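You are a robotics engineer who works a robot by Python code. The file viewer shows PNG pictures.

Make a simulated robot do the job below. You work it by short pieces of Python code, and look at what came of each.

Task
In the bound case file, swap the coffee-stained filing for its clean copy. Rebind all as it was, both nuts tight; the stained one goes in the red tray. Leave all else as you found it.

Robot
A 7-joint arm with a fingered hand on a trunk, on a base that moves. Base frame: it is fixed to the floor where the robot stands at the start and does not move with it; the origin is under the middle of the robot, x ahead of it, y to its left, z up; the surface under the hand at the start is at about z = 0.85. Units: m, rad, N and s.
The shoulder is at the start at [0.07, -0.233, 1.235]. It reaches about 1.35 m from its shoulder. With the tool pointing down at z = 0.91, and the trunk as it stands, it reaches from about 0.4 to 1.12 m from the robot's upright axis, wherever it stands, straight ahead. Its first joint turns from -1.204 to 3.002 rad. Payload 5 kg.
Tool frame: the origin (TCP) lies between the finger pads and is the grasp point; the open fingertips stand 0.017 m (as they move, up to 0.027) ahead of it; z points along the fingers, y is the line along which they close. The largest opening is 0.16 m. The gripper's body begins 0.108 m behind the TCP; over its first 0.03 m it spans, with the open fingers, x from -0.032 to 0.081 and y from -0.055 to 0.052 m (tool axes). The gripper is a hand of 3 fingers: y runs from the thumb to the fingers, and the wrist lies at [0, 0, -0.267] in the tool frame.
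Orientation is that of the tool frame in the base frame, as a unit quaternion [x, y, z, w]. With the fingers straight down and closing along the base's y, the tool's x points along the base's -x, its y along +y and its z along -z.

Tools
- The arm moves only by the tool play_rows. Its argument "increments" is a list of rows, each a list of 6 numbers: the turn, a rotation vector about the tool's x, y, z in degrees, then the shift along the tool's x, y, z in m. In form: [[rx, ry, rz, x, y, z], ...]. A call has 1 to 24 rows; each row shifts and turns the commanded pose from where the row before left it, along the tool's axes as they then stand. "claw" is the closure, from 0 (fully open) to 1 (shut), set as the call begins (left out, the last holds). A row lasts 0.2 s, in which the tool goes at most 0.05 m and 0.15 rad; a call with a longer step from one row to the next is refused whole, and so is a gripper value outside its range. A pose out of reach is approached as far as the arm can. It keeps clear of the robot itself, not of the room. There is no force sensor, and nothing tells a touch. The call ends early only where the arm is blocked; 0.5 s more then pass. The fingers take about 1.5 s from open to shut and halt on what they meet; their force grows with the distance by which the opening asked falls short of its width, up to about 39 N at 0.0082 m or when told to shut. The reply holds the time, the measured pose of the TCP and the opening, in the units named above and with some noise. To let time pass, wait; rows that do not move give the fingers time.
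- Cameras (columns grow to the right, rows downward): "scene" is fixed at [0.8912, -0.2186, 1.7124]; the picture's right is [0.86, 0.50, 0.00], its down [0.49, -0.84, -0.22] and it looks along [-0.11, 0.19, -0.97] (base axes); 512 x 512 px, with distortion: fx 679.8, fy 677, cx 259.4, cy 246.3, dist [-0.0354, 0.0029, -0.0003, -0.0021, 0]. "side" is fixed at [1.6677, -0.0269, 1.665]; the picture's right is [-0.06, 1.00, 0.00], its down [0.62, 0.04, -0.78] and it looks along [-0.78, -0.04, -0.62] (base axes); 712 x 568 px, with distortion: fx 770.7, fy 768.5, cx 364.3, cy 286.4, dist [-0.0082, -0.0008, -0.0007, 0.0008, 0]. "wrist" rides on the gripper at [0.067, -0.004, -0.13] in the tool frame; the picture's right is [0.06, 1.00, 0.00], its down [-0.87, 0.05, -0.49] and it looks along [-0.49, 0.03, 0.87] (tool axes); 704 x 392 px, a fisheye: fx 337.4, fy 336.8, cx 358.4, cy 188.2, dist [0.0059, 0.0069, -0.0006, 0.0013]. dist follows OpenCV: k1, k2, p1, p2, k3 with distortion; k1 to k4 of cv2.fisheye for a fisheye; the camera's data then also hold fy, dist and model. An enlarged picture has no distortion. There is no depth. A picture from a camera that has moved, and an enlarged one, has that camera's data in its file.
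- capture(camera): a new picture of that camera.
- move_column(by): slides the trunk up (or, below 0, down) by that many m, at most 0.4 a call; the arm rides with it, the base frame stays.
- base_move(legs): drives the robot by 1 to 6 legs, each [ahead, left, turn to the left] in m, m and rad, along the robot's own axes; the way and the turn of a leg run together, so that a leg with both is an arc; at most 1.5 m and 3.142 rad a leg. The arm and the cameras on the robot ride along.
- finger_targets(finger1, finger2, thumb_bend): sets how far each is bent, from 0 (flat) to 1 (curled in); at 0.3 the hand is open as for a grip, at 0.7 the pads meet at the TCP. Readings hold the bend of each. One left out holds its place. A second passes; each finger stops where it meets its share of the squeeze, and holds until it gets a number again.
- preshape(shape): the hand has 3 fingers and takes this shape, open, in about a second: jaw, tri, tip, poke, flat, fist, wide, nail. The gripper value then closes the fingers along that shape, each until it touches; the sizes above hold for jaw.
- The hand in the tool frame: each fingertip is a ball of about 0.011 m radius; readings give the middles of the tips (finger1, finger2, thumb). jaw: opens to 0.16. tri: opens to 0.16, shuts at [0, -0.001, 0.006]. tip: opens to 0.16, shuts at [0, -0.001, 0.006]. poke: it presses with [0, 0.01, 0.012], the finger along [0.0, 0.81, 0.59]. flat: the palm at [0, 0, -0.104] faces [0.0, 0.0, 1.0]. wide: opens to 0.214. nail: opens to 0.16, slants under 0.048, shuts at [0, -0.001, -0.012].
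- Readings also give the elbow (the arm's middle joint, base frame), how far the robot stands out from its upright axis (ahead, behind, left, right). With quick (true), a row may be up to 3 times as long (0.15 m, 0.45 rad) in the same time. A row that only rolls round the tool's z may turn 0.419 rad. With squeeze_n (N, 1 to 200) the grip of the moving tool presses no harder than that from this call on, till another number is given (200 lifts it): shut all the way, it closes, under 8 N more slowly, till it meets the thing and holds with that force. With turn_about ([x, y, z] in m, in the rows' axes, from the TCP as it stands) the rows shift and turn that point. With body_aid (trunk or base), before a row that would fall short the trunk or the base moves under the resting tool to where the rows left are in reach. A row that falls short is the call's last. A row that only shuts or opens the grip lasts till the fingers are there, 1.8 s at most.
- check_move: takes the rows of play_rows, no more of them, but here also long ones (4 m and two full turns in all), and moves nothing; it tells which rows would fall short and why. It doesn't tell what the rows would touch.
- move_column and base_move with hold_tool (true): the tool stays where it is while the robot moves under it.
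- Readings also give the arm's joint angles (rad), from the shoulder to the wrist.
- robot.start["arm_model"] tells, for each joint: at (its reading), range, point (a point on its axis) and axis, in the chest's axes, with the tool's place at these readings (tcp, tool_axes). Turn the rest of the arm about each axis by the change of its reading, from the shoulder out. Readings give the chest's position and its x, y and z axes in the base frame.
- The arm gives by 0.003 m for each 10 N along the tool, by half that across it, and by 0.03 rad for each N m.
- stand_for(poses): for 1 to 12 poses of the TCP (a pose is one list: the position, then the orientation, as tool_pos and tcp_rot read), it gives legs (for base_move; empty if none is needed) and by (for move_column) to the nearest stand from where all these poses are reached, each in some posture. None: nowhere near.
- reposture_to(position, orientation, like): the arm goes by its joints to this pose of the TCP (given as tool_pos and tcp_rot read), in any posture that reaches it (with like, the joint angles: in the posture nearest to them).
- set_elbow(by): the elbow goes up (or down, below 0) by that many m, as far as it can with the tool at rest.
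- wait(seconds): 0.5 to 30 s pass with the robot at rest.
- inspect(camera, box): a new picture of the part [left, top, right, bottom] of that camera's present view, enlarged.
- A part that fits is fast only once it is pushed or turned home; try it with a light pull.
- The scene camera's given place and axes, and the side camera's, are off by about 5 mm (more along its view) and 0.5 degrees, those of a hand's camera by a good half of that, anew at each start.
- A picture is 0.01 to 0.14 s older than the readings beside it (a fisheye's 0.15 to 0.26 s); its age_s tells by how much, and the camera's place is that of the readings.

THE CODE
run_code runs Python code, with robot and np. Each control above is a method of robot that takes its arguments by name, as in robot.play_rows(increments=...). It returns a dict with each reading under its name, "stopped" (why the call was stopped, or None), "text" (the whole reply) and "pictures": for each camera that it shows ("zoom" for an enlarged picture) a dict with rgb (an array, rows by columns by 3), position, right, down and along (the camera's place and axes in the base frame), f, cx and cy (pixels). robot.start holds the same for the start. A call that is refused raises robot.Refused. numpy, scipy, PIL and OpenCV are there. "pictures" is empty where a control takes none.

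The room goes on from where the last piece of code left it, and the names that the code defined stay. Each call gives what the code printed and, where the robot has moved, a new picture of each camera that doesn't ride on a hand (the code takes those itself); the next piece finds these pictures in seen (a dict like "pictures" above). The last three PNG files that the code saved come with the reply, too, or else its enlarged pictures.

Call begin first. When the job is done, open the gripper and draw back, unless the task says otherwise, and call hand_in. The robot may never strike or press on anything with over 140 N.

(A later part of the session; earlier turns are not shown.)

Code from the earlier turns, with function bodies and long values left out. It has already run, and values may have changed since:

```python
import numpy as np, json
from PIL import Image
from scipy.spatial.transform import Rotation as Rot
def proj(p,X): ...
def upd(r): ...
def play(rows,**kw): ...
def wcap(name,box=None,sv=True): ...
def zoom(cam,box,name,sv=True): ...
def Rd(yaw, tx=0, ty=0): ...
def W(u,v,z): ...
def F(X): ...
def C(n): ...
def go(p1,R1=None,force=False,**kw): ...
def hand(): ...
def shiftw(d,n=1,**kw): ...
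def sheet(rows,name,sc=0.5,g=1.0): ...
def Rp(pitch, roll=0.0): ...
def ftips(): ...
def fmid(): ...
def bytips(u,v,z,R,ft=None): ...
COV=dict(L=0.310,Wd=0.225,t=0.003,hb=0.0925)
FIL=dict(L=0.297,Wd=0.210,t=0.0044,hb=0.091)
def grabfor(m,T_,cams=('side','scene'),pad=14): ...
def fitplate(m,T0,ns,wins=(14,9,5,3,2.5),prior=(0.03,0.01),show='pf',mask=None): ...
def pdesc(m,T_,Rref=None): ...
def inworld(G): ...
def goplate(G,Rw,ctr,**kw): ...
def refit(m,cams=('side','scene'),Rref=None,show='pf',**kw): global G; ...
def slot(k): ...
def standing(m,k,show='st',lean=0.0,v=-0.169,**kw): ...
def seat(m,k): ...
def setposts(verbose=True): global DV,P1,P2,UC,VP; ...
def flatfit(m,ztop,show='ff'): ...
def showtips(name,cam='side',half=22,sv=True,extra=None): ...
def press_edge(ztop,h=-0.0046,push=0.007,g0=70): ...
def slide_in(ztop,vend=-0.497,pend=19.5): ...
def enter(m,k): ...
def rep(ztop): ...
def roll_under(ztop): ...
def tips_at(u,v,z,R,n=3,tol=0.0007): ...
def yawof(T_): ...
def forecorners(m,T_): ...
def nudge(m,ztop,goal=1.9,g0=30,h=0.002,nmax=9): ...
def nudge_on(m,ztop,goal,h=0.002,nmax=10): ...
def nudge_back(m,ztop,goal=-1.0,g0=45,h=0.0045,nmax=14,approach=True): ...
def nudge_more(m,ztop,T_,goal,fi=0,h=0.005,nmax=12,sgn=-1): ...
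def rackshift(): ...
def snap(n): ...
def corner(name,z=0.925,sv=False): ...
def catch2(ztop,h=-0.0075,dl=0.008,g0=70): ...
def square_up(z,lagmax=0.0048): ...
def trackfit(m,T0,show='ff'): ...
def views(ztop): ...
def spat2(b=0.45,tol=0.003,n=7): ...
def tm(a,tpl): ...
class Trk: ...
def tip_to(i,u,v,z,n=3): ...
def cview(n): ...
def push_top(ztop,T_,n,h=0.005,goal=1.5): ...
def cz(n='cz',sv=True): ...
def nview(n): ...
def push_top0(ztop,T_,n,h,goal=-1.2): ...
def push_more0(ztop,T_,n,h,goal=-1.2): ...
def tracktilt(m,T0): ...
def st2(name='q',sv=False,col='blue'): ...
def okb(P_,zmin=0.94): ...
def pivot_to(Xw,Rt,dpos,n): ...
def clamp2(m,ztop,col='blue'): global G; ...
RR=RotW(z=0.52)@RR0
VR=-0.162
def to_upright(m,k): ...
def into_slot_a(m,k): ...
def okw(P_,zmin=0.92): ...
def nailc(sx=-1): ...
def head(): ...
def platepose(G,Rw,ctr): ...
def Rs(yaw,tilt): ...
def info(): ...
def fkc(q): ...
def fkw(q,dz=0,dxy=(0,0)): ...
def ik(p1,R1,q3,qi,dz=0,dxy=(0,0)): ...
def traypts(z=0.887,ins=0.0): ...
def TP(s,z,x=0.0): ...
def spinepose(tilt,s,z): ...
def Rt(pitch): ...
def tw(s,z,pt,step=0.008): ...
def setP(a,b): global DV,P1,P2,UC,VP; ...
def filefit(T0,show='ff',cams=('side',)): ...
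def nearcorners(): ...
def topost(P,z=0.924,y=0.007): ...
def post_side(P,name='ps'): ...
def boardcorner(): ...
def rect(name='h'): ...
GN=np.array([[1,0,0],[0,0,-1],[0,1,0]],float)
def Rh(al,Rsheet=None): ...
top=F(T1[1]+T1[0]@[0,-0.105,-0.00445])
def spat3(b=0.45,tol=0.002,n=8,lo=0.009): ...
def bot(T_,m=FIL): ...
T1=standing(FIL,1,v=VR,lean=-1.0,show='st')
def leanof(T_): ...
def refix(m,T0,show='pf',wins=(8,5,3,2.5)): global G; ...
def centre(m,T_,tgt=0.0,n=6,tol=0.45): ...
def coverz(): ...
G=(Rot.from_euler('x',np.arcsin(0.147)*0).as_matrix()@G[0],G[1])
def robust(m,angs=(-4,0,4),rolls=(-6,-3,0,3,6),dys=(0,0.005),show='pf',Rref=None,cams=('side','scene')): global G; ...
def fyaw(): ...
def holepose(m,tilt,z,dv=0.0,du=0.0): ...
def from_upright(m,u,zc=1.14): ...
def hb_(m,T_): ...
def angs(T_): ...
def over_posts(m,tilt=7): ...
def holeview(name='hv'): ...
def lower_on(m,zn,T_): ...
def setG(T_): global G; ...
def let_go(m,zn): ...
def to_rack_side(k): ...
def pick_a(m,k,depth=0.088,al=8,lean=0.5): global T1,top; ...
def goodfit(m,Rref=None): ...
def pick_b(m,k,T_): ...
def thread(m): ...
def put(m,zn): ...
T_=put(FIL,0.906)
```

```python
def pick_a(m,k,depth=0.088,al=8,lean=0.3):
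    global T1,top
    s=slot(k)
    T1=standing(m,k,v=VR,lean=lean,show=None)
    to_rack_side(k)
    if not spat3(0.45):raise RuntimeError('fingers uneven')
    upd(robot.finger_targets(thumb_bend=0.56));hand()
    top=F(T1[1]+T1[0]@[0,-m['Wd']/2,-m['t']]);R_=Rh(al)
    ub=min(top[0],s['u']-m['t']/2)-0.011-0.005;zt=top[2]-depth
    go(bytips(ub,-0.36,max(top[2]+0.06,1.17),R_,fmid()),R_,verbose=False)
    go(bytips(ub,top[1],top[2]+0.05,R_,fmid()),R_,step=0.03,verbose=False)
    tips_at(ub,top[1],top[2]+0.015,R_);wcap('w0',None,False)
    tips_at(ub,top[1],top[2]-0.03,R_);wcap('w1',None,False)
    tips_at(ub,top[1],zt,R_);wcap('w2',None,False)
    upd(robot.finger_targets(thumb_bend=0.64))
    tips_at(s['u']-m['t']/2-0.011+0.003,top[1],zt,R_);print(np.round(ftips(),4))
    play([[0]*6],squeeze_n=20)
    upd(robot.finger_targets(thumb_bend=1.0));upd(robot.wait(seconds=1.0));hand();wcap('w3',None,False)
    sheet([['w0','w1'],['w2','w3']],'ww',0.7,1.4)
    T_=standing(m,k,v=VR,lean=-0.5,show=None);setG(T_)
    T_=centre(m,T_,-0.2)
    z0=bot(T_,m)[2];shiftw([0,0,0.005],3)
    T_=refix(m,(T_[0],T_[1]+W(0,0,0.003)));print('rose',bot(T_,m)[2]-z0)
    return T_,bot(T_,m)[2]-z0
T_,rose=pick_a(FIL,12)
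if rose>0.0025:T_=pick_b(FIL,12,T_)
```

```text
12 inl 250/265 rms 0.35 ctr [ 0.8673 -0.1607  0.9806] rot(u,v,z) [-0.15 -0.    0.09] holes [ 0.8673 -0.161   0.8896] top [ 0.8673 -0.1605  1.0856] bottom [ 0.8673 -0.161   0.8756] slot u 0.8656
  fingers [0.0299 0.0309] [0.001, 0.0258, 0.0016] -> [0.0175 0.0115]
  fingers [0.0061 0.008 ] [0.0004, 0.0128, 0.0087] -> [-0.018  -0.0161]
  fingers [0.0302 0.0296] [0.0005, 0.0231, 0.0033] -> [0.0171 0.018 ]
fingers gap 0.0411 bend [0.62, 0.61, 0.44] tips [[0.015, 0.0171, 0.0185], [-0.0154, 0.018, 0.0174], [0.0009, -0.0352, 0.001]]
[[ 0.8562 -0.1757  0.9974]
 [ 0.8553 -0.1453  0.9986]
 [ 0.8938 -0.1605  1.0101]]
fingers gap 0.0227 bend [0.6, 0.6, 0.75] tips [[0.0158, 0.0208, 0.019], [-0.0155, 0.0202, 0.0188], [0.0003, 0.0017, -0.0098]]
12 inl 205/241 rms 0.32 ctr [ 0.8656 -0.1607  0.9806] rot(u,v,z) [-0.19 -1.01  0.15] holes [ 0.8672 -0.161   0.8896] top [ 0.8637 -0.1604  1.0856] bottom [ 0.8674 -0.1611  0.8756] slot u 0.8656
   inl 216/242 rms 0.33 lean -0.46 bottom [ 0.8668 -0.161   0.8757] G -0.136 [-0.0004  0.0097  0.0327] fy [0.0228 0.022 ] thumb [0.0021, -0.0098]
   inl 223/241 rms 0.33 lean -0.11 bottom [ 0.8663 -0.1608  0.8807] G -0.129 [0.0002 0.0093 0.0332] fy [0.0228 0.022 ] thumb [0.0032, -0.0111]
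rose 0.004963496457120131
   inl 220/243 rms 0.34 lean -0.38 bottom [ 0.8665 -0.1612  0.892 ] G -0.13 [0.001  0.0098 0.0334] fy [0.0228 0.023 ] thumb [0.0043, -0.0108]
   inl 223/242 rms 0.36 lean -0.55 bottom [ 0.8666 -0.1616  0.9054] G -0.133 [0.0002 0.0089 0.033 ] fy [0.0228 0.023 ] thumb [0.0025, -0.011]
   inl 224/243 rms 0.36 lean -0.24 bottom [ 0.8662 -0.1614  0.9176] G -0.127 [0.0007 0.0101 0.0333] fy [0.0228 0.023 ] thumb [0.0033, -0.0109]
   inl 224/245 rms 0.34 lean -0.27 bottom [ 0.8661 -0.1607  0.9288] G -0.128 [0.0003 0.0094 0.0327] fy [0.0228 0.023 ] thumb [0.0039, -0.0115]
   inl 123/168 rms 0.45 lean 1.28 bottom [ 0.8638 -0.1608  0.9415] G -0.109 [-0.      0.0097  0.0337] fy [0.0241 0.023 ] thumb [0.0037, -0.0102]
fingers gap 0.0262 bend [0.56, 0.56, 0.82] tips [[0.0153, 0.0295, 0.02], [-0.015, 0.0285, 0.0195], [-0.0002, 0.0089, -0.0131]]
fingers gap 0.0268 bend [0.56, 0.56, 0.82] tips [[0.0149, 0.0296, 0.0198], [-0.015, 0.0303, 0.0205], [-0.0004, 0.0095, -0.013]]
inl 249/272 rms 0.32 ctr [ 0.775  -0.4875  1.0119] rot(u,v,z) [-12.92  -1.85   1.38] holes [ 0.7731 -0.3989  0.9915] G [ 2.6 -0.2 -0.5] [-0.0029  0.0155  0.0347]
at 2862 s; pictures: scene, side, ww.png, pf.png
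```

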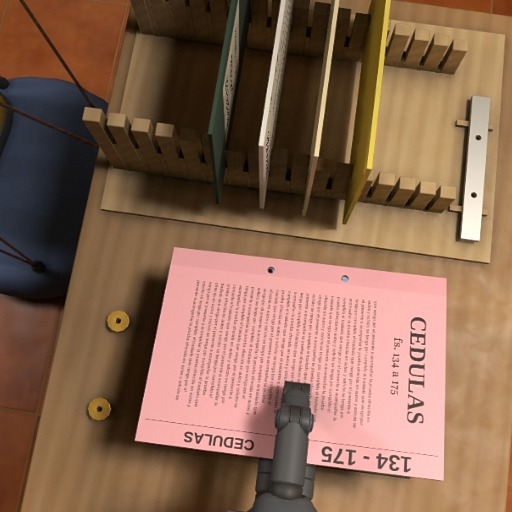

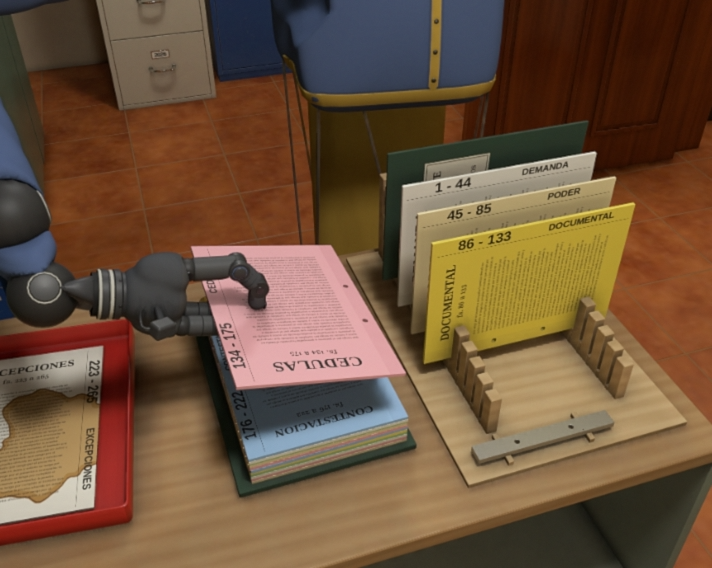

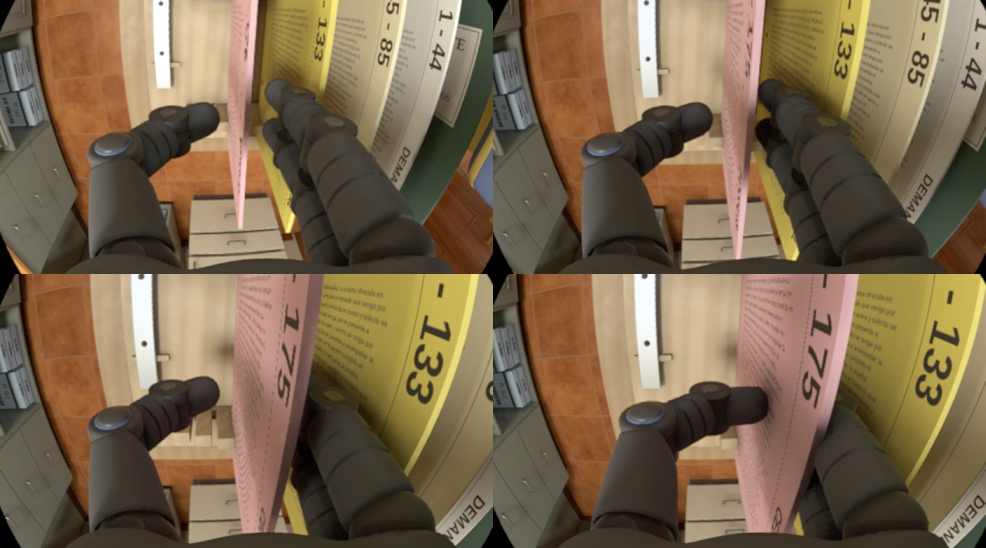

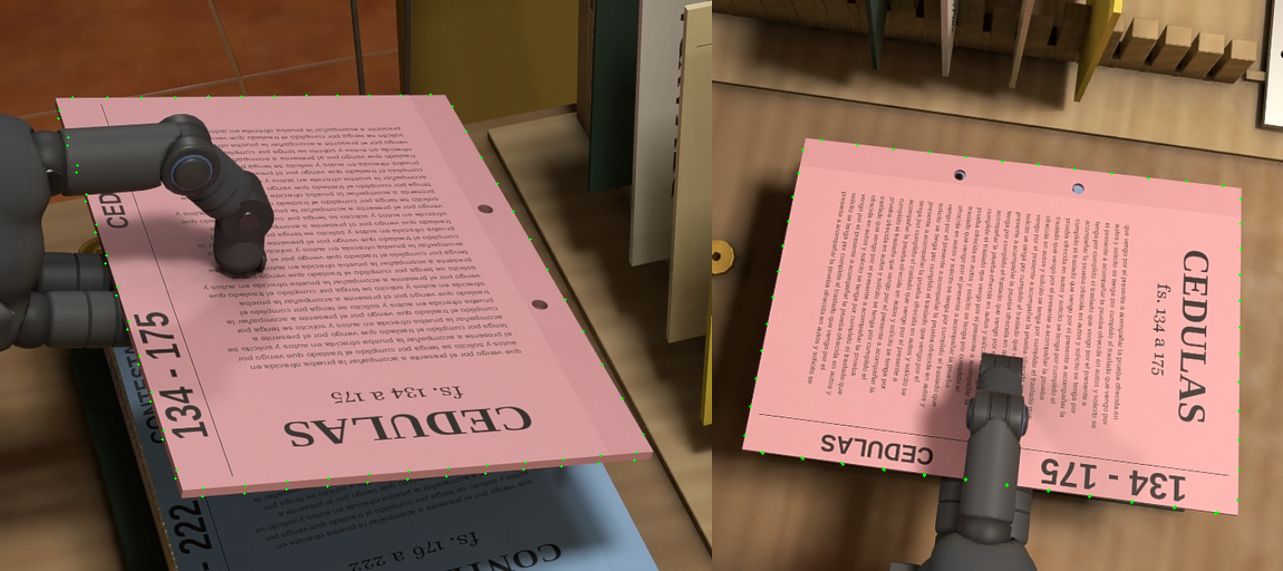

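```python
T_=put(FIL,0.9105)
Image.open('ff.png').save('done4.png')
if abs(F(T_[1])[2]-0.915)>0.001:raise RuntimeError('height')
T_,rose=pick_a(FIL,10)
if rose>0.0025:T_=pick_b(FIL,10,T_)
Image.open('done4.png').save('done4.png')
```

```text
servo 1 inl 253/271 rms 0.31 at [ 0.7719 -0.3931  0.9622] err [ 0.5 -0.1 -0.2] rot [0.01 0.01 0.26]
 servo 2 inl 255/271 rms 0.32 at [ 0.7722 -0.3931  0.9539] err [ 0.2 -0.1  0.6] rot [ 0.12 -0.05 -0.22]
inl 255/271 rms 0.32 ctr [ 0.7749 -0.4835  0.9638] rot(u,v,z) [-7.07 -0.08  1.39] holes [ 0.7727 -0.3933  0.9526]
   [ 0.7727 -0.3938  0.9482] [ 7.07 -0.15  0.23] -0.041
inl 215/251 rms 0.45 ctr [ 0.7749 -0.483   0.9588] rot(u,v,z) [-7.06  0.66  1.46] holes [ 0.7725 -0.3927  0.9476]
   [ 0.7724 -0.3933  0.9432] [7.07 0.59 0.3 ] -0.044
   inl 252/272 rms 0.30 [ 0.7728 -0.3928  0.9346] [ 7.11 -0.11  0.24] G -0.042 [-0.0015  0.0174  0.0339] tips z [0.9403 0.9398] pitch 9.51 None
   inl 251/271 rms 0.28 [ 0.773  -0.3936  0.9266] [ 7.78 -0.01  0.1 ] G -0.042 [-0.003   0.0182  0.0348] tips z [0.9345 0.934 ] pitch 10.16 None
   inl 252/271 rms 0.31 [ 0.7716 -0.3933  0.916 ] [ 8.87 -0.29  0.52] G -0.041 [-0.0027  0.0182  0.0345] tips z [0.9259 0.9253] pitch 11.21 None
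   inl 251/272 rms 0.30 [ 0.7724 -0.3933  0.914 ] [10.97 -0.35  0.5 ] G -0.039 [-0.003   0.0174  0.0342] tips z [0.927  0.9263] pitch 13.23 None
fingers gap 0.0806 bend [0.55, 0.55, 0.46] tips [[0.0154, 0.0317, 0.0203], [-0.0145, 0.0317, 0.0201], [-0.0007, -0.0619, 0.0048]]
inl 254/260 rms 0.30 ctr [ 0.7743 -0.4829  0.915 ] rot(u,v,z) [-0.06 -0.07  1.15] holes [ 0.7725 -0.3919  0.9149]
posts [[0.7326, -0.394, 0.95], [0.8122, -0.3925, 0.95]] dist 0.07966039473218742
10 inl 241/256 rms 0.41 ctr [ 0.8148 -0.1614  0.9924] rot(u,v,z) [-0.18 -0.04  0.09] holes [ 0.8149 -0.1617  0.9014] top [ 0.8148 -0.1611  1.0974] bottom [ 0.8149 -0.1618  0.8874] slot u 0.8138
  fingers [0.0309 0.0309] [0.0, 0.0246, 0.003] -> [0.0165 0.0161]
fingers gap 0.0406 bend [0.62, 0.62, 0.44] tips [[0.0154, 0.0165, 0.018], [-0.0148, 0.0161, 0.0173], [-0.0003, -0.0351, 0.0019]]
t 2911.6 at [ 0.8096 -0.1645  1.1646] err [ 3.3  3.4 -2. ] deg [-0.    0.08  0.12] q [2.162, 0.185, -1.998, 1.695, -1.244, 0.668, -0.29] gap 0.04
[[ 0.8037 -0.1764  1.0096]
 [ 0.8039 -0.1462  1.0102]
 [ 0.8407 -0.1607  1.0216]]
fingers gap 0.0226 bend [0.6, 0.6, 0.75] tips [[0.0152, 0.0204, 0.019], [-0.0149, 0.0204, 0.018], [-0.0002, 0.0008, -0.0098]]
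10 inl 224/237 rms 0.37 ctr [ 0.8137 -0.1614  0.9925] rot(u,v,z) [-0.17 -1.26  0.14] holes [ 0.8157 -0.1617  0.9015] top [ 0.8114 -0.1611  1.0975] bottom [ 0.816  -0.1618  0.8875] slot u 0.8138
   inl 221/239 rms 0.39 lean -0.58 bottom [ 0.8153 -0.1614  0.8887] G -0.136 [-0.0004  0.0064  0.0328] fy [0.0203 0.02  ] thumb [0.0021, -0.0099]
   inl 218/238 rms 0.39 lean -0.64 bottom [ 0.8153 -0.1611  0.8933] G -0.134 [-0.0003  0.0075  0.0333] fy [0.0203 0.0219] thumb [0.0024, -0.0109]
rose 0.0046282610608224806
   inl 222/237 rms 0.39 lean -0.32 bottom [ 0.8149 -0.1613  0.9051] G -0.127 [-0.0006  0.0091  0.0337] fy [0.0216 0.022 ] thumb [0.0021, -0.0107]
   inl 222/239 rms 0.38 lean -0.34 bottom [ 0.8148 -0.1609  0.9169] G -0.127 [-0.0003  0.0089  0.0337] fy [0.0216 0.022 ] thumb [0.0009, -0.0107]
   inl 213/240 rms 0.38 lean -0.07 bottom [ 0.8146 -0.1615  0.9293] G -0.122 [0.0001 0.0095 0.033 ] fy [0.0216 0.022 ] thumb [0.0021, -0.0112]
   inl 223/239 rms 0.36 lean -0.27 bottom [ 0.8146 -0.162   0.9408] G -0.124 [0.0006 0.0091 0.0313] fy [0.0216 0.022 ] thumb [0.0021, -0.0112]
   inl 159/195 rms 0.40 lean 1.04 bottom [ 0.8137 -0.1643  0.9558] G -0.105 [0.0019 0.0081 0.0299] fy [0.0232 0.022 ] thumb [0.0029, -0.0108]
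fingers gap 0.0266 bend [0.54, 0.54, 0.85] tips [[0.0154, 0.0316, 0.02], [-0.0154, 0.0324, 0.0199], [0.0003, 0.0099, -0.0116]]
fingers gap 0.0269 bend [0.54, 0.54, 0.85] tips [[0.0147, 0.0328, 0.0199], [-0.0151, 0.0323, 0.0199], [-0.0004, 0.0115, -0.0129]]
inl 249/275 rms 0.36 ctr [ 0.7717 -0.4837  1.0053] rot(u,v,z) [-15.01  -2.68   1.55] holes [ 0.7699 -0.3958  0.9817] G [ 0.1  0.  -0.7] [-0.001   0.0204  0.0358]
at 2962 s; pictures: scene, side, ww.png, pf.png, done4.png
```

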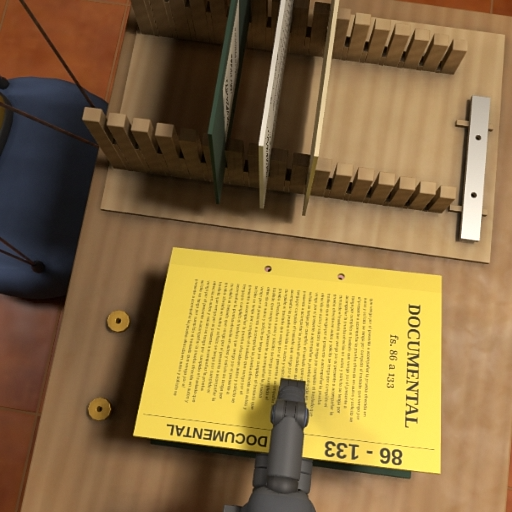

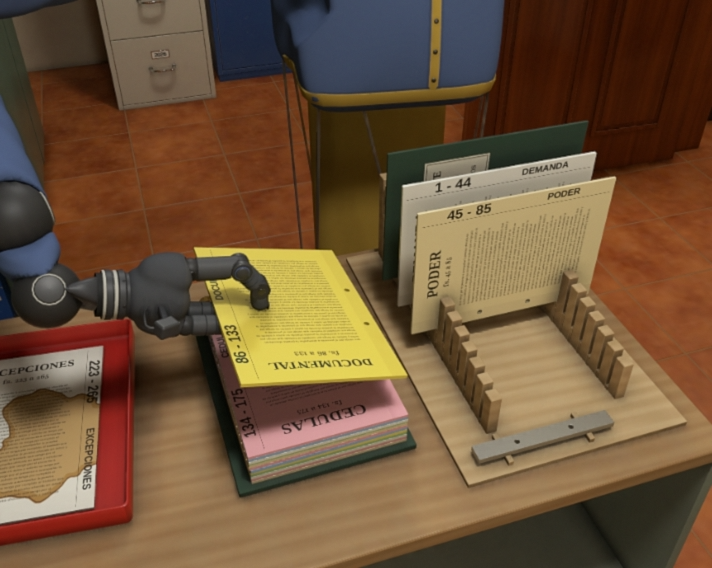

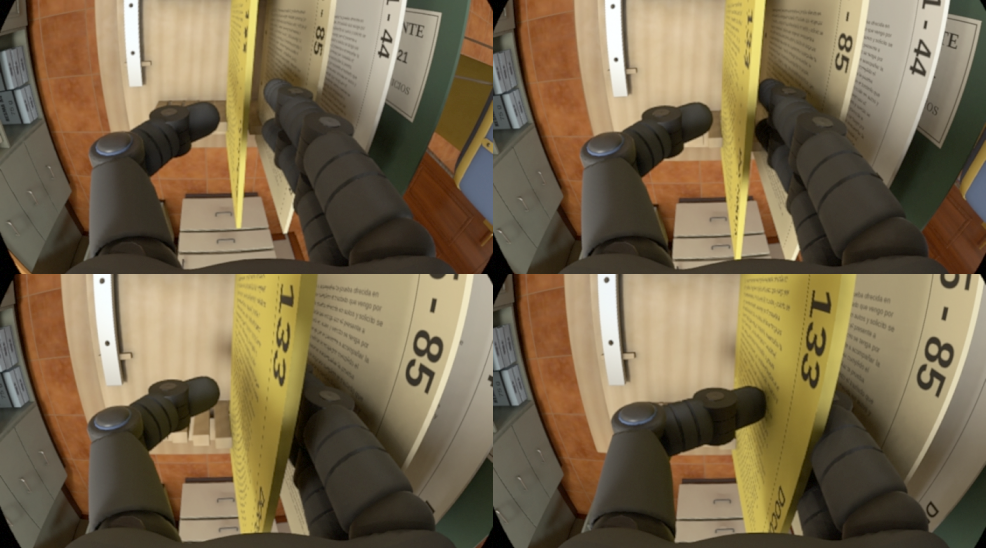

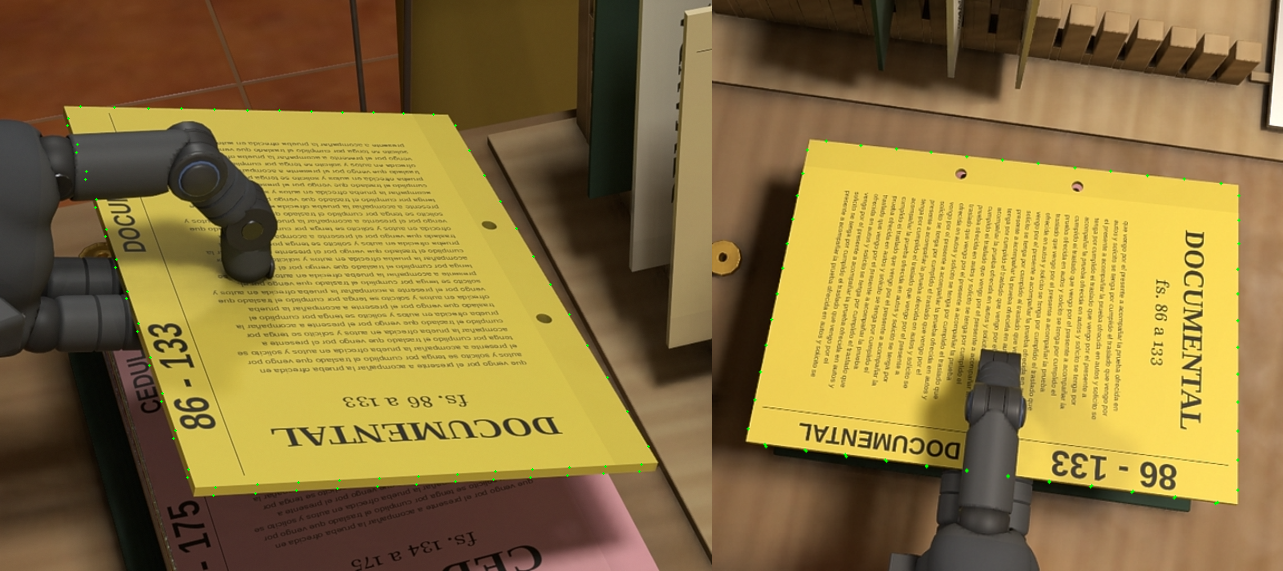

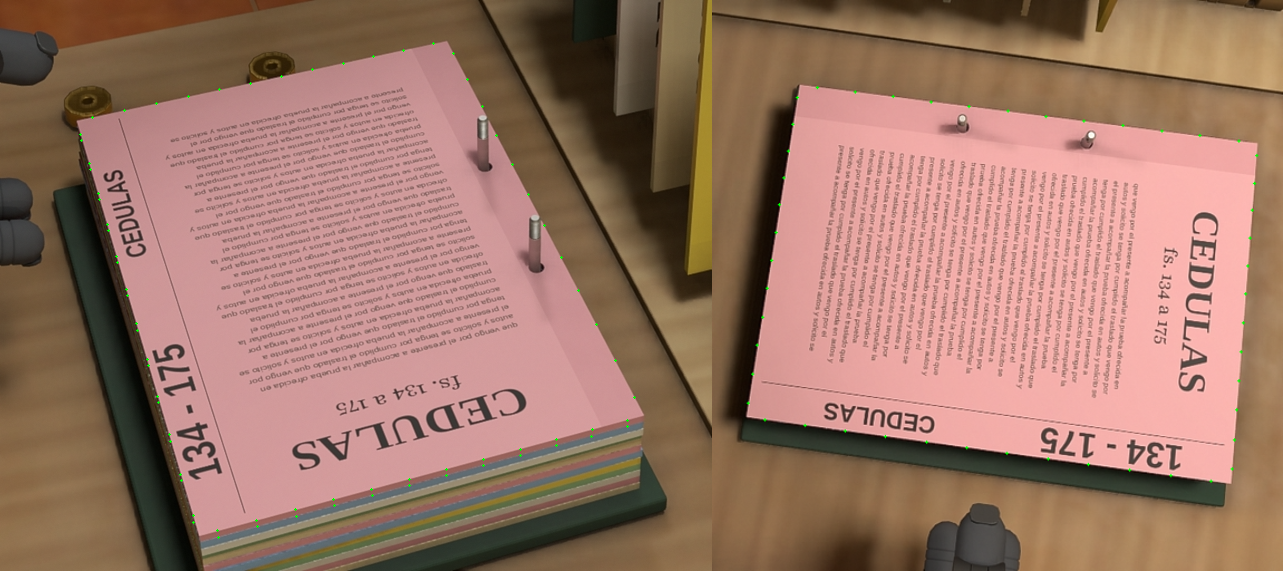

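```python
T_=put(FIL,0.915)
Image.open('ff.png').save('done3.png')
if abs(F(T_[1])[2]-0.9194)>0.001:raise RuntimeError('height')
T_,rose=pick_a(FIL,8)
if rose>0.0025:T_=pick_b(FIL,8,T_)
Image.open('done3.png').save('done3.png')
```

```text
servo 1 inl 255/272 rms 0.32 at [ 0.7725 -0.3934  0.9606] err [-0.1  0.2  1.4] rot [0.3  0.08 0.24]
 servo 2 inl 251/271 rms 0.32 at [ 0.7724 -0.3933  0.9542] err [-0.   0.1  0.3] rot [-0.05 -0.08  0.26]
inl 254/272 rms 0.34 ctr [ 0.7731 -0.4835  0.9647] rot(u,v,z) [-6.87 -0.13  0.86] holes [ 0.7717 -0.3932  0.9538]
   [ 0.7717 -0.3937  0.9494] [ 6.87 -0.19 -0.24] 0.003
inl 252/271 rms 0.32 ctr [ 0.7725 -0.4836  0.9609] rot(u,v,z) [-6.6  -0.09  1.03] holes [ 0.7709 -0.3932  0.9504]
   [ 0.7709 -0.3937  0.946 ] [ 6.6  -0.15 -0.07] 0.001
   inl 250/271 rms 0.36 [ 0.7725 -0.3928  0.935 ] [ 7.04 -0.01 -0.22] G 0.004 [-0.0003  0.021   0.0341] tips z [0.9388 0.9397] pitch 6.79 None
   inl 249/271 rms 0.34 [ 0.7724 -0.3934  0.926 ] [ 8.03 -0.06 -0.1 ] G 0.004 [-0.0002  0.0207  0.033 ] tips z [0.9326 0.932 ] pitch 7.8 None
   inl 253/270 rms 0.33 [ 0.7729 -0.3934  0.918 ] [12.33 -0.27 -0.09] G 0.004 [-0.0014  0.0207  0.0349] tips z [0.9314 0.9322] pitch 12.1 None
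fingers gap 0.0826 bend [0.53, 0.53, 0.46] tips [[0.0148, 0.0341, 0.0209], [-0.0144, 0.0337, 0.0206], [-0.0002, -0.0617, 0.005]]
inl 258/260 rms 0.29 ctr [ 0.7747 -0.4828  0.9198] rot(u,v,z) [-0.06 -0.04  1.17] holes [ 0.7729 -0.3918  0.9197]
posts [[0.7324, -0.3938, 0.95], [0.8124, -0.3923, 0.95]] dist 0.07992930835888674
8 inl 234/255 rms 0.40 ctr [ 0.7631 -0.1611  1.0045] rot(u,v,z) [-0.14 -0.02  0.07] holes [ 0.7631 -0.1613  0.9135] top [ 0.7631 -0.1609  1.1095] bottom [ 0.7631 -0.1614  0.8995] slot u 0.7621
  fingers [0.0284 0.0292] [0.0004, 0.0225, 0.0041] -> [0.0145 0.0158]
fingers gap 0.039 bend [0.63, 0.62, 0.44] tips [[0.015, 0.0145, 0.0176], [-0.0144, 0.0158, 0.0177], [0.0003, -0.0357, 0.003]]
[[ 0.7526 -0.1752  1.0217]
 [ 0.7513 -0.1458  1.0217]
 [ 0.7877 -0.1608  1.0332]]
fingers gap 0.0203 bend [0.61, 0.61, 0.69] tips [[0.0147, 0.0177, 0.0195], [-0.015, 0.019, 0.0183], [-0.0003, 0.0006, -0.0076]]
8 inl 211/237 rms 0.40 ctr [ 0.761  -0.1611  1.0045] rot(u,v,z) [-0.18 -1.61  0.21] holes [ 0.7636 -0.1613  0.9135] top [ 0.758  -0.1607  1.1094] bottom [ 0.764  -0.1614  0.8995] slot u 0.7621
   inl 220/241 rms 0.43 lean -0.78 bottom [ 0.763  -0.1614  0.8997] G -0.144 [0.0009 0.0064 0.0333] fy [0.018  0.0192] thumb [0.0011, -0.0083]
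   inl 219/239 rms 0.40 lean -0.19 bottom [ 0.7624 -0.1617  0.9001] G -0.139 [0.0005 0.0064 0.0335] fy [0.018  0.0192] thumb [0.0011, -0.0083]
   inl 220/239 rms 0.40 lean -0.15 bottom [ 0.7624 -0.1619  0.9048] G -0.137 [0.0017 0.0068 0.0334] fy [0.018  0.0203] thumb [0.0011, -0.0083]
rose 0.004693949224180871
   inl 222/240 rms 0.42 lean -0.49 bottom [ 0.7626 -0.161   0.9168] G -0.137 [0.0003 0.0066 0.0321] fy [0.018  0.0203] thumb [0.0011, -0.0083]
   inl 222/242 rms 0.41 lean -0.10 bottom [ 0.7621 -0.1609  0.9286] G -0.136 [0.0007 0.006  0.0314] fy [0.0196 0.0203] thumb [0.0011, -0.0083]
   inl 219/238 rms 0.42 lean -0.35 bottom [ 0.7622 -0.1612  0.9416] G -0.135 [0.0001 0.0071 0.0329] fy [0.0196 0.0203] thumb [0.0011, -0.0083]
   inl 211/233 rms 0.39 lean -0.02 bottom [ 0.7621 -0.1612  0.9535] G -0.132 [-0.0012  0.0071  0.0308] fy [0.0196 0.0203] thumb [0.0011, -0.0083]
   inl 223/238 rms 0.41 lean 1.19 bottom [ 0.7581 -0.1611  0.9657] G -0.118 [0.0008 0.008  0.0326] fy [0.0204 0.0208] thumb [0.0018, -0.009]
fingers gap 0.023 bend [0.57, 0.57, 0.81] tips [[0.0147, 0.0258, 0.0203], [-0.0148, 0.0262, 0.0193], [0.0, 0.0061, -0.0097]]
fingers gap 0.0231 bend [0.57, 0.57, 0.81] tips [[0.0147, 0.0258, 0.0203], [-0.0151, 0.0271, 0.0191], [0.0, 0.0061, -0.0097]]
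inl 254/275 rms 0.32 ctr [ 0.7712 -0.4872  1.0144] rot(u,v,z) [-11.78  -0.21   1.53] holes [ 0.7688 -0.3981  0.9959] G [ 3.8 -0.1 -1.3] [-0.0009  0.0133  0.0325]
at 3063 s; pictures: scene, side, ww.png, pf.png, done3.png
```

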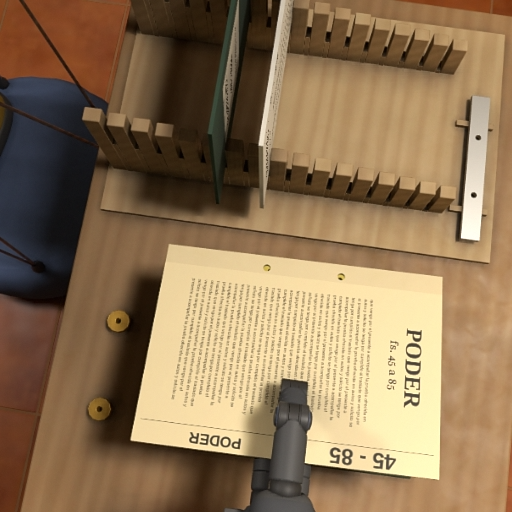

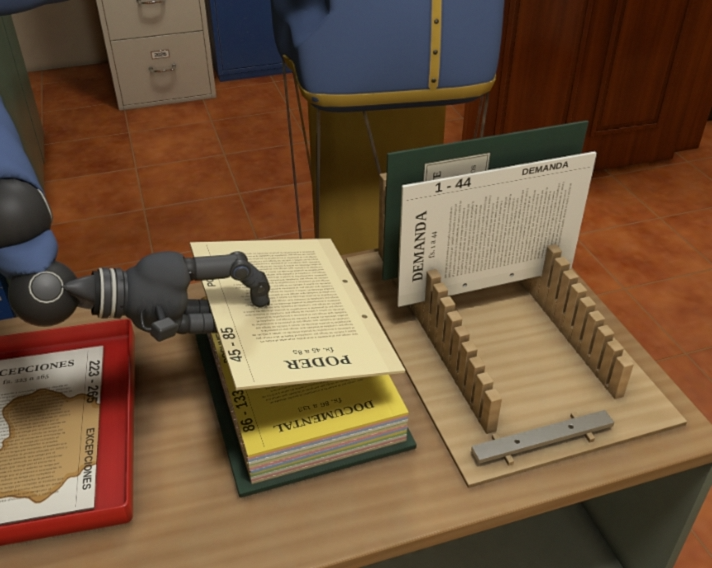

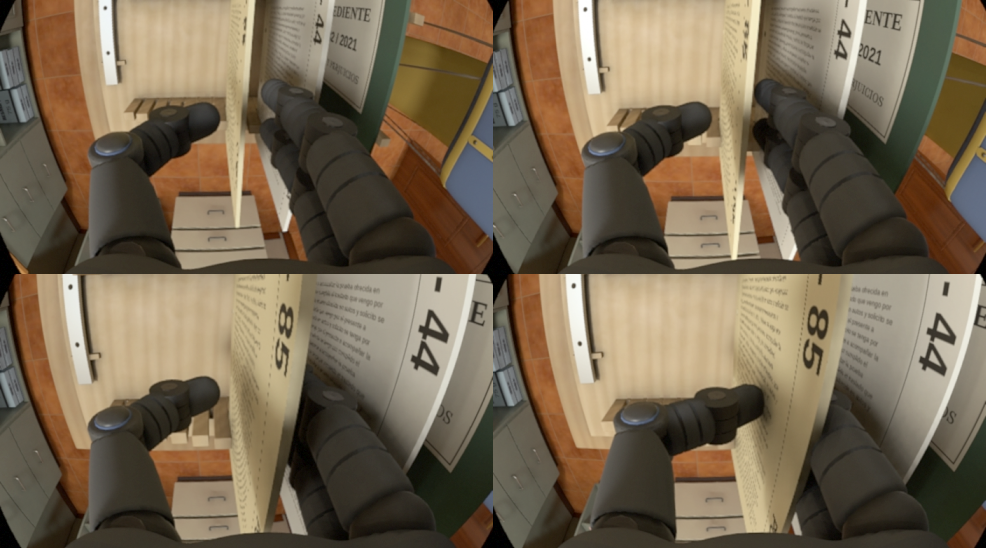

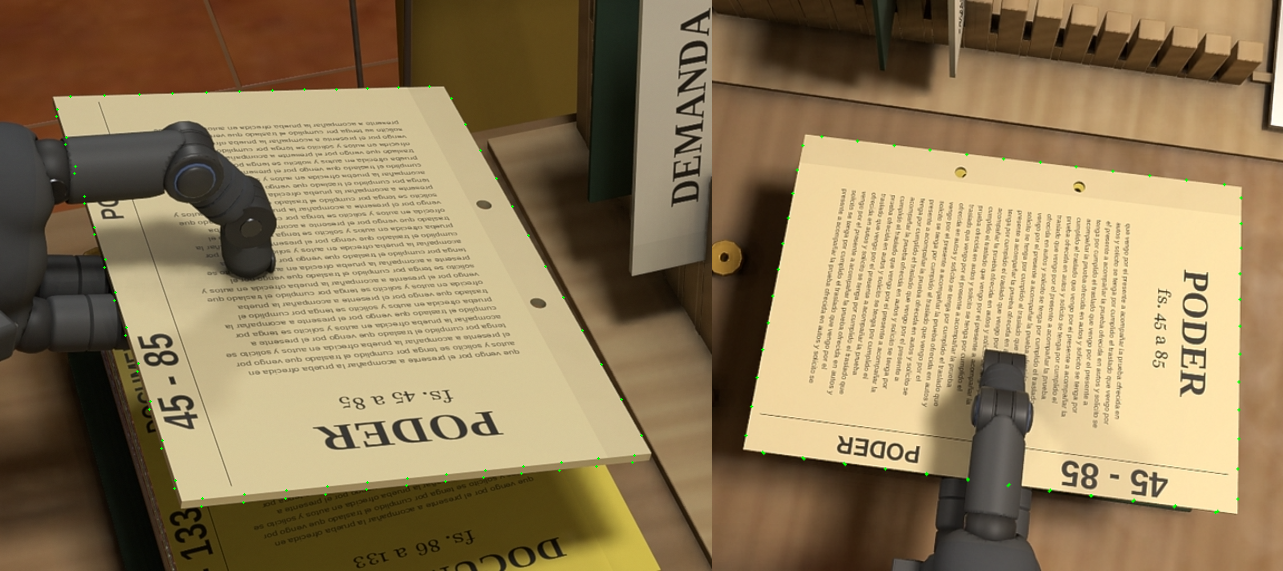

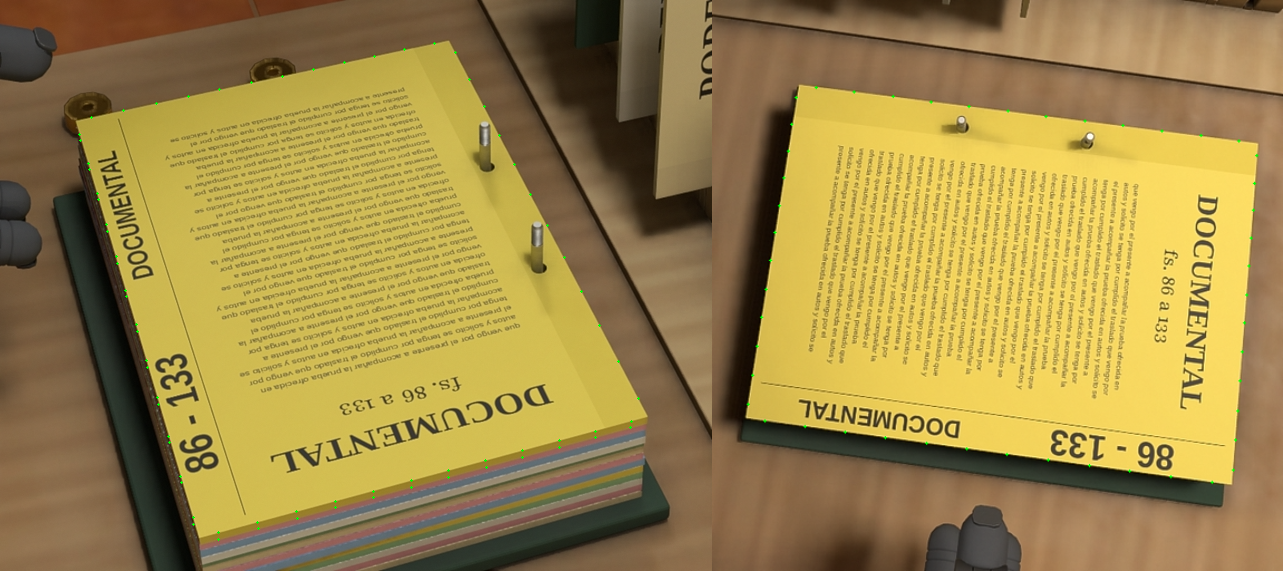

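```python
def thread(m):
    Rw,ctr=holepose(m,7,0.972);goplate(G,Rw,ctr,step=0.008,astep=0.04,verbose=False)
    T_,ok=over_posts(m)
    if not ok:raise RuntimeError('servo')
    a0=angs(T_)
    for i in range(2):
        shiftw([0,0,-0.005],3);T_=refit(m,wins=(8,5,3,2.5));print('  ',hb_(m,T_),angs(T_),np.round(G[0][1,1],3))
    holeview('hv1')
    if hb_(m,T_)[2]>0.9472 or abs(angs(T_)-a0).max()>1.0:raise RuntimeError('not threaded')
    return T_
T_=put(FIL,0.9195)
Image.open('ff.png').save('done2.png')
if abs(F(T_[1])[2]-0.924)>0.001:raise RuntimeError('height')
T_,rose=pick_a(FIL,6,al=9)
if rose>0.0025:T_=pick_b(FIL,6,T_)
Image.open('done2.png').save('done2.png')
```

```text
servo 1 inl 254/271 rms 0.32 at [ 0.7733 -0.3931  0.9628] err [-0.9  0.1 -0.8] rot [0.15 0.04 0.03]
 servo 2 inl 251/271 rms 0.33 at [ 0.7726 -0.3931  0.9543] err [-0.2  0.   0.2] rot [0.21 0.06 0.02]
inl 252/271 rms 0.32 ctr [ 0.7733 -0.483   0.965 ] rot(u,v,z) [-7.14 -0.4   1.1 ] holes [ 0.7716 -0.3927  0.9537]
   [ 0.7716 -0.3932  0.9494] [ 7.13 -0.47 -0.02] -0.067
inl 250/272 rms 0.29 ctr [ 0.7738 -0.4833  0.9605] rot(u,v,z) [-7.26  0.08  1.08] holes [ 0.772  -0.3931  0.949 ]
   [ 0.772  -0.3936  0.9446] [ 7.26  0.   -0.04] -0.065
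   inl 250/271 rms 0.32 [ 0.772  -0.3929  0.9351] [ 7.34  0.05 -0.04] G -0.063 [-0.0006  0.0141  0.0325] tips z [0.9402 0.9412] pitch 10.94 None
   inl 254/271 rms 0.31 [ 0.7719 -0.3926  0.9264] [ 9.73 -0.04 -0.07] G -0.064 [-0.0019  0.0147  0.0316] tips z [0.9361 0.9373] pitch 13.39 None
   inl 260/273 rms 0.33 [ 0.7726 -0.3935  0.9228] [11.38  0.03 -0.02] G -0.063 [-0.0024  0.0135  0.0327] tips z [0.9346 0.9357] pitch 15.01 None
fingers gap 0.0754 bend [0.56, 0.56, 0.47] tips [[0.0149, 0.0285, 0.0198], [-0.0147, 0.0288, 0.0196], [0.0, -0.06, 0.0046]]
inl 258/260 rms 0.30 ctr [ 0.7748 -0.4829  0.9239] rot(u,v,z) [-0.03 -0.08  1.15] holes [ 0.773  -0.3919  0.9239]
posts [[0.7325, -0.394, 0.95], [0.8122, -0.3925, 0.95]] dist 0.07968137669304112
6 inl 250/255 rms 0.32 ctr [ 0.711  -0.1631  1.0164] rot(u,v,z) [-0.17 -0.01  0.15] holes [ 0.711  -0.1634  0.9254] top [ 0.711  -0.1628  1.1214] bottom [ 0.711  -0.1634  0.9114] slot u 0.7103
  fingers [0.0317 0.03  ] [0.0, 0.0236, 0.0027] -> [0.0196 0.0163]
  fingers [0.0087 0.0079] [-0.0001, 0.0133, 0.0078] -> [-0.0154 -0.0147]
  fingers [0.0311 0.0324] [-0.0001, 0.026, 0.002] -> [0.0131 0.0203]
  fingers [0.0066 0.0071] [0.0, 0.0099, 0.0101] -> [-0.0163 -0.0147]
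  fingers [0.0317 0.0322] [-0.0003, 0.0257, 0.0018] -> [0.0205 0.018 ]
  fingers [0.0077 0.0083] [0.0003, 0.013, 0.0091] -> [-0.0152 -0.0149]
  fingers [0.0334 0.0329] [0.0002, 0.0279, 0.0009] -> [0.0204 0.0203]
fingers gap 0.0487 bend [0.6, 0.6, 0.56] tips [[0.0143, 0.0204, 0.019], [-0.0149, 0.0203, 0.0195], [0.0, -0.04, 0.0047]]
[[ 0.7004 -0.1769  1.0341]
 [ 0.7002 -0.1477  1.0334]
 [ 0.7418 -0.1624  1.0452]]
fingers gap 0.025 bend [0.59, 0.59, 0.75] tips [[0.0147, 0.024, 0.0191], [-0.0146, 0.0234, 0.0183], [0.0006, 0.0027, -0.0117]]
6 inl 232/242 rms 0.31 ctr [ 0.7109 -0.163   1.0165] rot(u,v,z) [-0.17  0.23  0.15] holes [ 0.7106 -0.1633  0.9255] top [ 0.7113 -0.1627  1.1215] bottom [ 0.7105 -0.1633  0.9115] slot u 0.7103
   inl 233/241 rms 0.33 lean 0.43 bottom [ 0.7106 -0.1635  0.9161] G -0.13 [0.0008 0.0094 0.0342] fy [0.024  0.0239] thumb [0.0023, -0.0117]
rose 0.004641364788606883
   inl 232/238 rms 0.30 lean -0.02 bottom [ 0.7105 -0.1631  0.9276] G -0.133 [-0.      0.0096  0.0354] fy [0.024  0.0239] thumb [0.0035, -0.0125]
   inl 231/241 rms 0.32 lean 0.02 bottom [ 0.7104 -0.1642  0.9391] G -0.13 [0.0007 0.01   0.0347] fy [0.024  0.0239] thumb [0.0035, -0.0125]
   inl 233/239 rms 0.29 lean 0.07 bottom [ 0.7103 -0.1644  0.9514] G -0.132 [0.0012 0.0094 0.034 ] fy [0.024  0.0239] thumb [0.0035, -0.0125]
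   inl 164/192 rms 0.38 lean 0.05 bottom [ 0.7126 -0.1648  0.9644] G -0.13 [0.0024 0.0087 0.0336] fy [0.024  0.0239] thumb [0.0035, -0.0125]
   inl 230/239 rms 0.29 lean 0.10 bottom [ 0.7103 -0.1631  0.9753] G -0.131 [-0.      0.0102  0.036 ] fy [0.024  0.0239] thumb [0.0027, -0.0132]
fingers gap 0.0287 bend [0.53, 0.53, 0.88] tips [[0.0154, 0.037, 0.0196], [-0.0148, 0.0372, 0.0197], [-0.0005, 0.0154, -0.0157]]
fingers gap 0.0289 bend [0.52, 0.52, 0.9] tips [[0.0147, 0.0377, 0.0202], [-0.0143, 0.0382, 0.0201], [0.0, 0.014, -0.0149]]
poor inl 127/172 rms 0.46
inl 242/272 rms 0.35 ctr [ 0.7726 -0.4888  1.0047] rot(u,v,z) [-16.93   0.22   1.03] holes [ 0.7709 -0.4017  0.9782] G [-0.5 -0.4 -0.2] [-0.001   0.0248  0.0371]
at 3184 s; pictures: scene, side, ww.png, pf.png, done2.png
```

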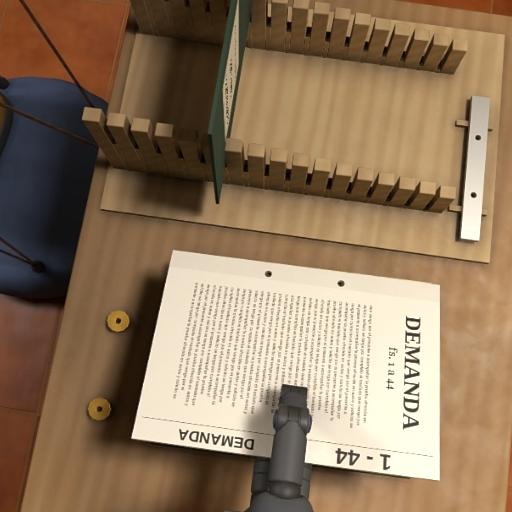

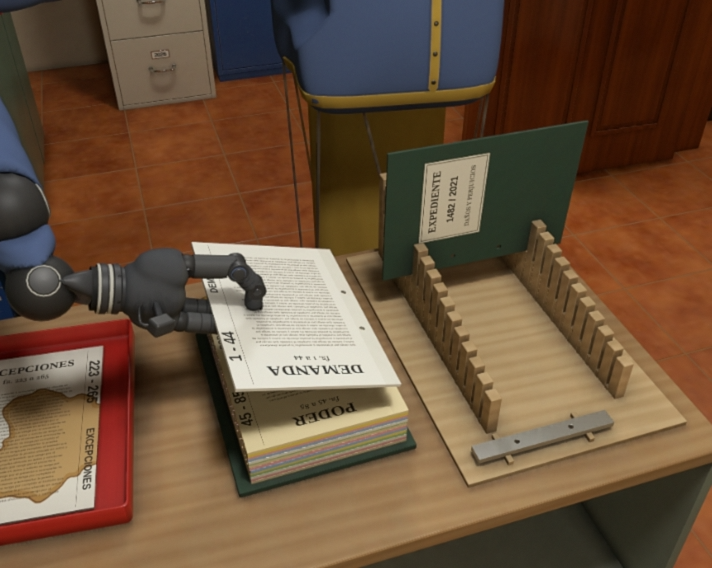

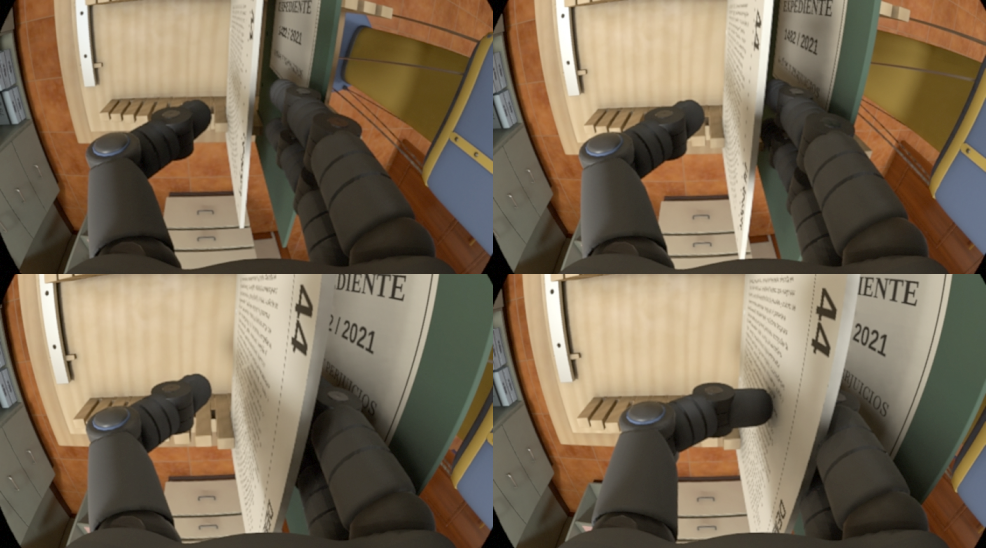

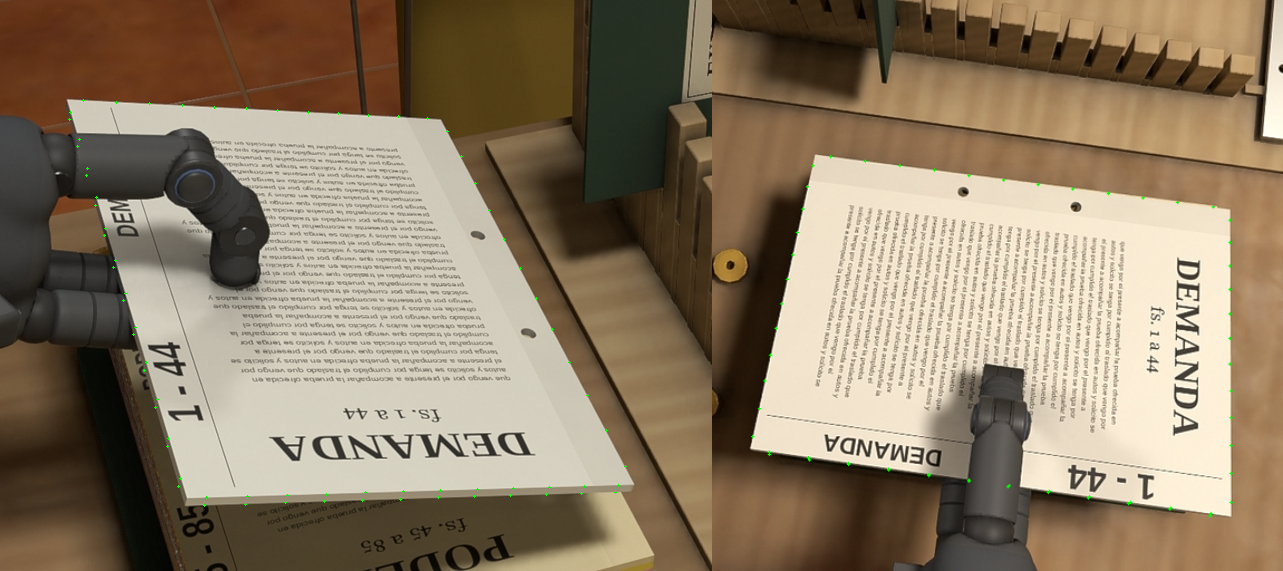

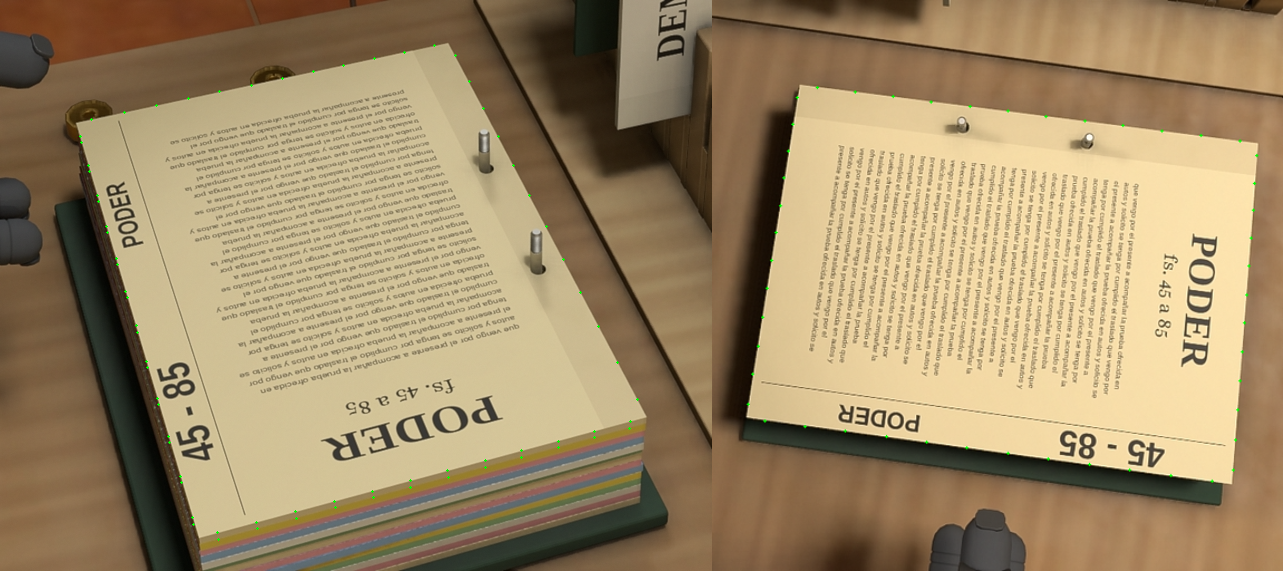

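```python
T_=put(FIL,0.9239)
Image.open('ff.png').save('done1.png')
if abs(F(T_[1])[2]-0.9284)>0.001:raise RuntimeError('height')
T_,rose=pick_a(COV,4,lean=2.0,depth=0.090)
Image.open('done1.png').save('done1.png')
```

```text
servo 1 inl 251/271 rms 0.26 at [ 0.7719 -0.3933  0.9624] err [ 0.5  0.1 -0.4] rot [ 0.11 -0.04  0.18]
 servo 1 inl 253/271 rms 0.29 at [ 0.7726 -0.3932  0.9534] err [-0.2 -0.   1.1] rot [ 0.12 -0.03  0.19]
inl 252/270 rms 0.29 ctr [ 0.7737 -0.4828  0.9636] rot(u,v,z) [-7.16 -0.05  0.88] holes [ 0.7723 -0.3925  0.9522]
   [ 0.7723 -0.393   0.9479] [ 7.16 -0.12 -0.19] 0.011
inl 250/271 rms 0.29 ctr [ 0.7742 -0.483   0.9585] rot(u,v,z) [-7.17 -0.04  0.89] holes [ 0.7729 -0.3927  0.9471]
   [ 0.7729 -0.3933  0.9428] [ 7.17 -0.11 -0.19] 0.011
   inl 250/271 rms 0.26 [ 0.773  -0.3934  0.9341] [ 7.15 -0.17 -0.16] G 0.012 [-0.0013  0.0269  0.0359] tips z [0.9408 0.9404] pitch 6.46 None
   inl 262/271 rms 0.29 [ 0.7723 -0.3928  0.9263] [11.05 -0.27 -0.  ] G 0.01 [-0.001   0.0257  0.0366] tips z [0.9394 0.9389] pitch 10.51 None
fingers gap 0.0879 bend [0.52, 0.52, 0.46] tips [[0.0151, 0.0387, 0.0197], [-0.0151, 0.0394, 0.0201], [-0.0004, -0.0628, 0.0052]]
inl 237/260 rms 0.33 ctr [ 0.7741 -0.4828  0.9281] rot(u,v,z) [-0.03 -0.01  1.15] holes [ 0.7723 -0.3918  0.9281]
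posts [[0.7326, -0.394, 0.95], [0.8122, -0.3925, 0.95]] dist 0.07966039473218742
4 inl 215/251 rms 0.44 ctr [ 0.6624 -0.1624  1.0361] rot(u,v,z) [-0.15  2.14 -0.16] holes [ 0.659  -0.1626  0.9437] top [ 0.6666 -0.1621  1.1485] bottom [ 0.6582 -0.1627  0.9237] slot u 0.6585
  fingers [0.032  0.0309] [0.0001, 0.0261, 0.0019] -> [0.0181 0.0147]
  fingers [0.007  0.0069] [0.0001, 0.0097, 0.0094] -> [-0.017 -0.017]
  fingers [0.0327 0.0325] [0.0, 0.0259, 0.0017] -> [0.0171 0.0168]
fingers gap 0.0416 bend [0.62, 0.61, 0.44] tips [[0.0151, 0.0171, 0.0181], [-0.0151, 0.0168, 0.0173], [-0.001, -0.0351, 0.0024]]
[[ 0.6493 -0.1772  1.0584]
 [ 0.6495 -0.147   1.0593]
 [ 0.6881 -0.1622  1.0694]]
fingers gap 0.0226 bend [0.6, 0.6, 0.74] tips [[0.0151, 0.0207, 0.0193], [-0.0153, 0.0205, 0.0188], [0.0008, 0.0022, -0.0098]]
4 inl 207/238 rms 0.40 ctr [ 0.6581 -0.1625  1.0363] rot(u,v,z) [-0.09 -0.33 -0.17] holes [ 0.6587 -0.1626  0.9438] top [ 0.6575 -0.1623  1.1488] bottom [ 0.6588 -0.1627  0.9238] slot u 0.6585
   inl 199/236 rms 0.40 lean -0.41 bottom [ 0.6587 -0.1629  0.9289] G -0.13 [0.0014 0.0068 0.0373] fy [0.0207 0.0205] thumb [0.0022, -0.0098]
rose 0.00508503357167045
at 3256 s; pictures: scene, side, ww.png, pf.png, done1.png
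```

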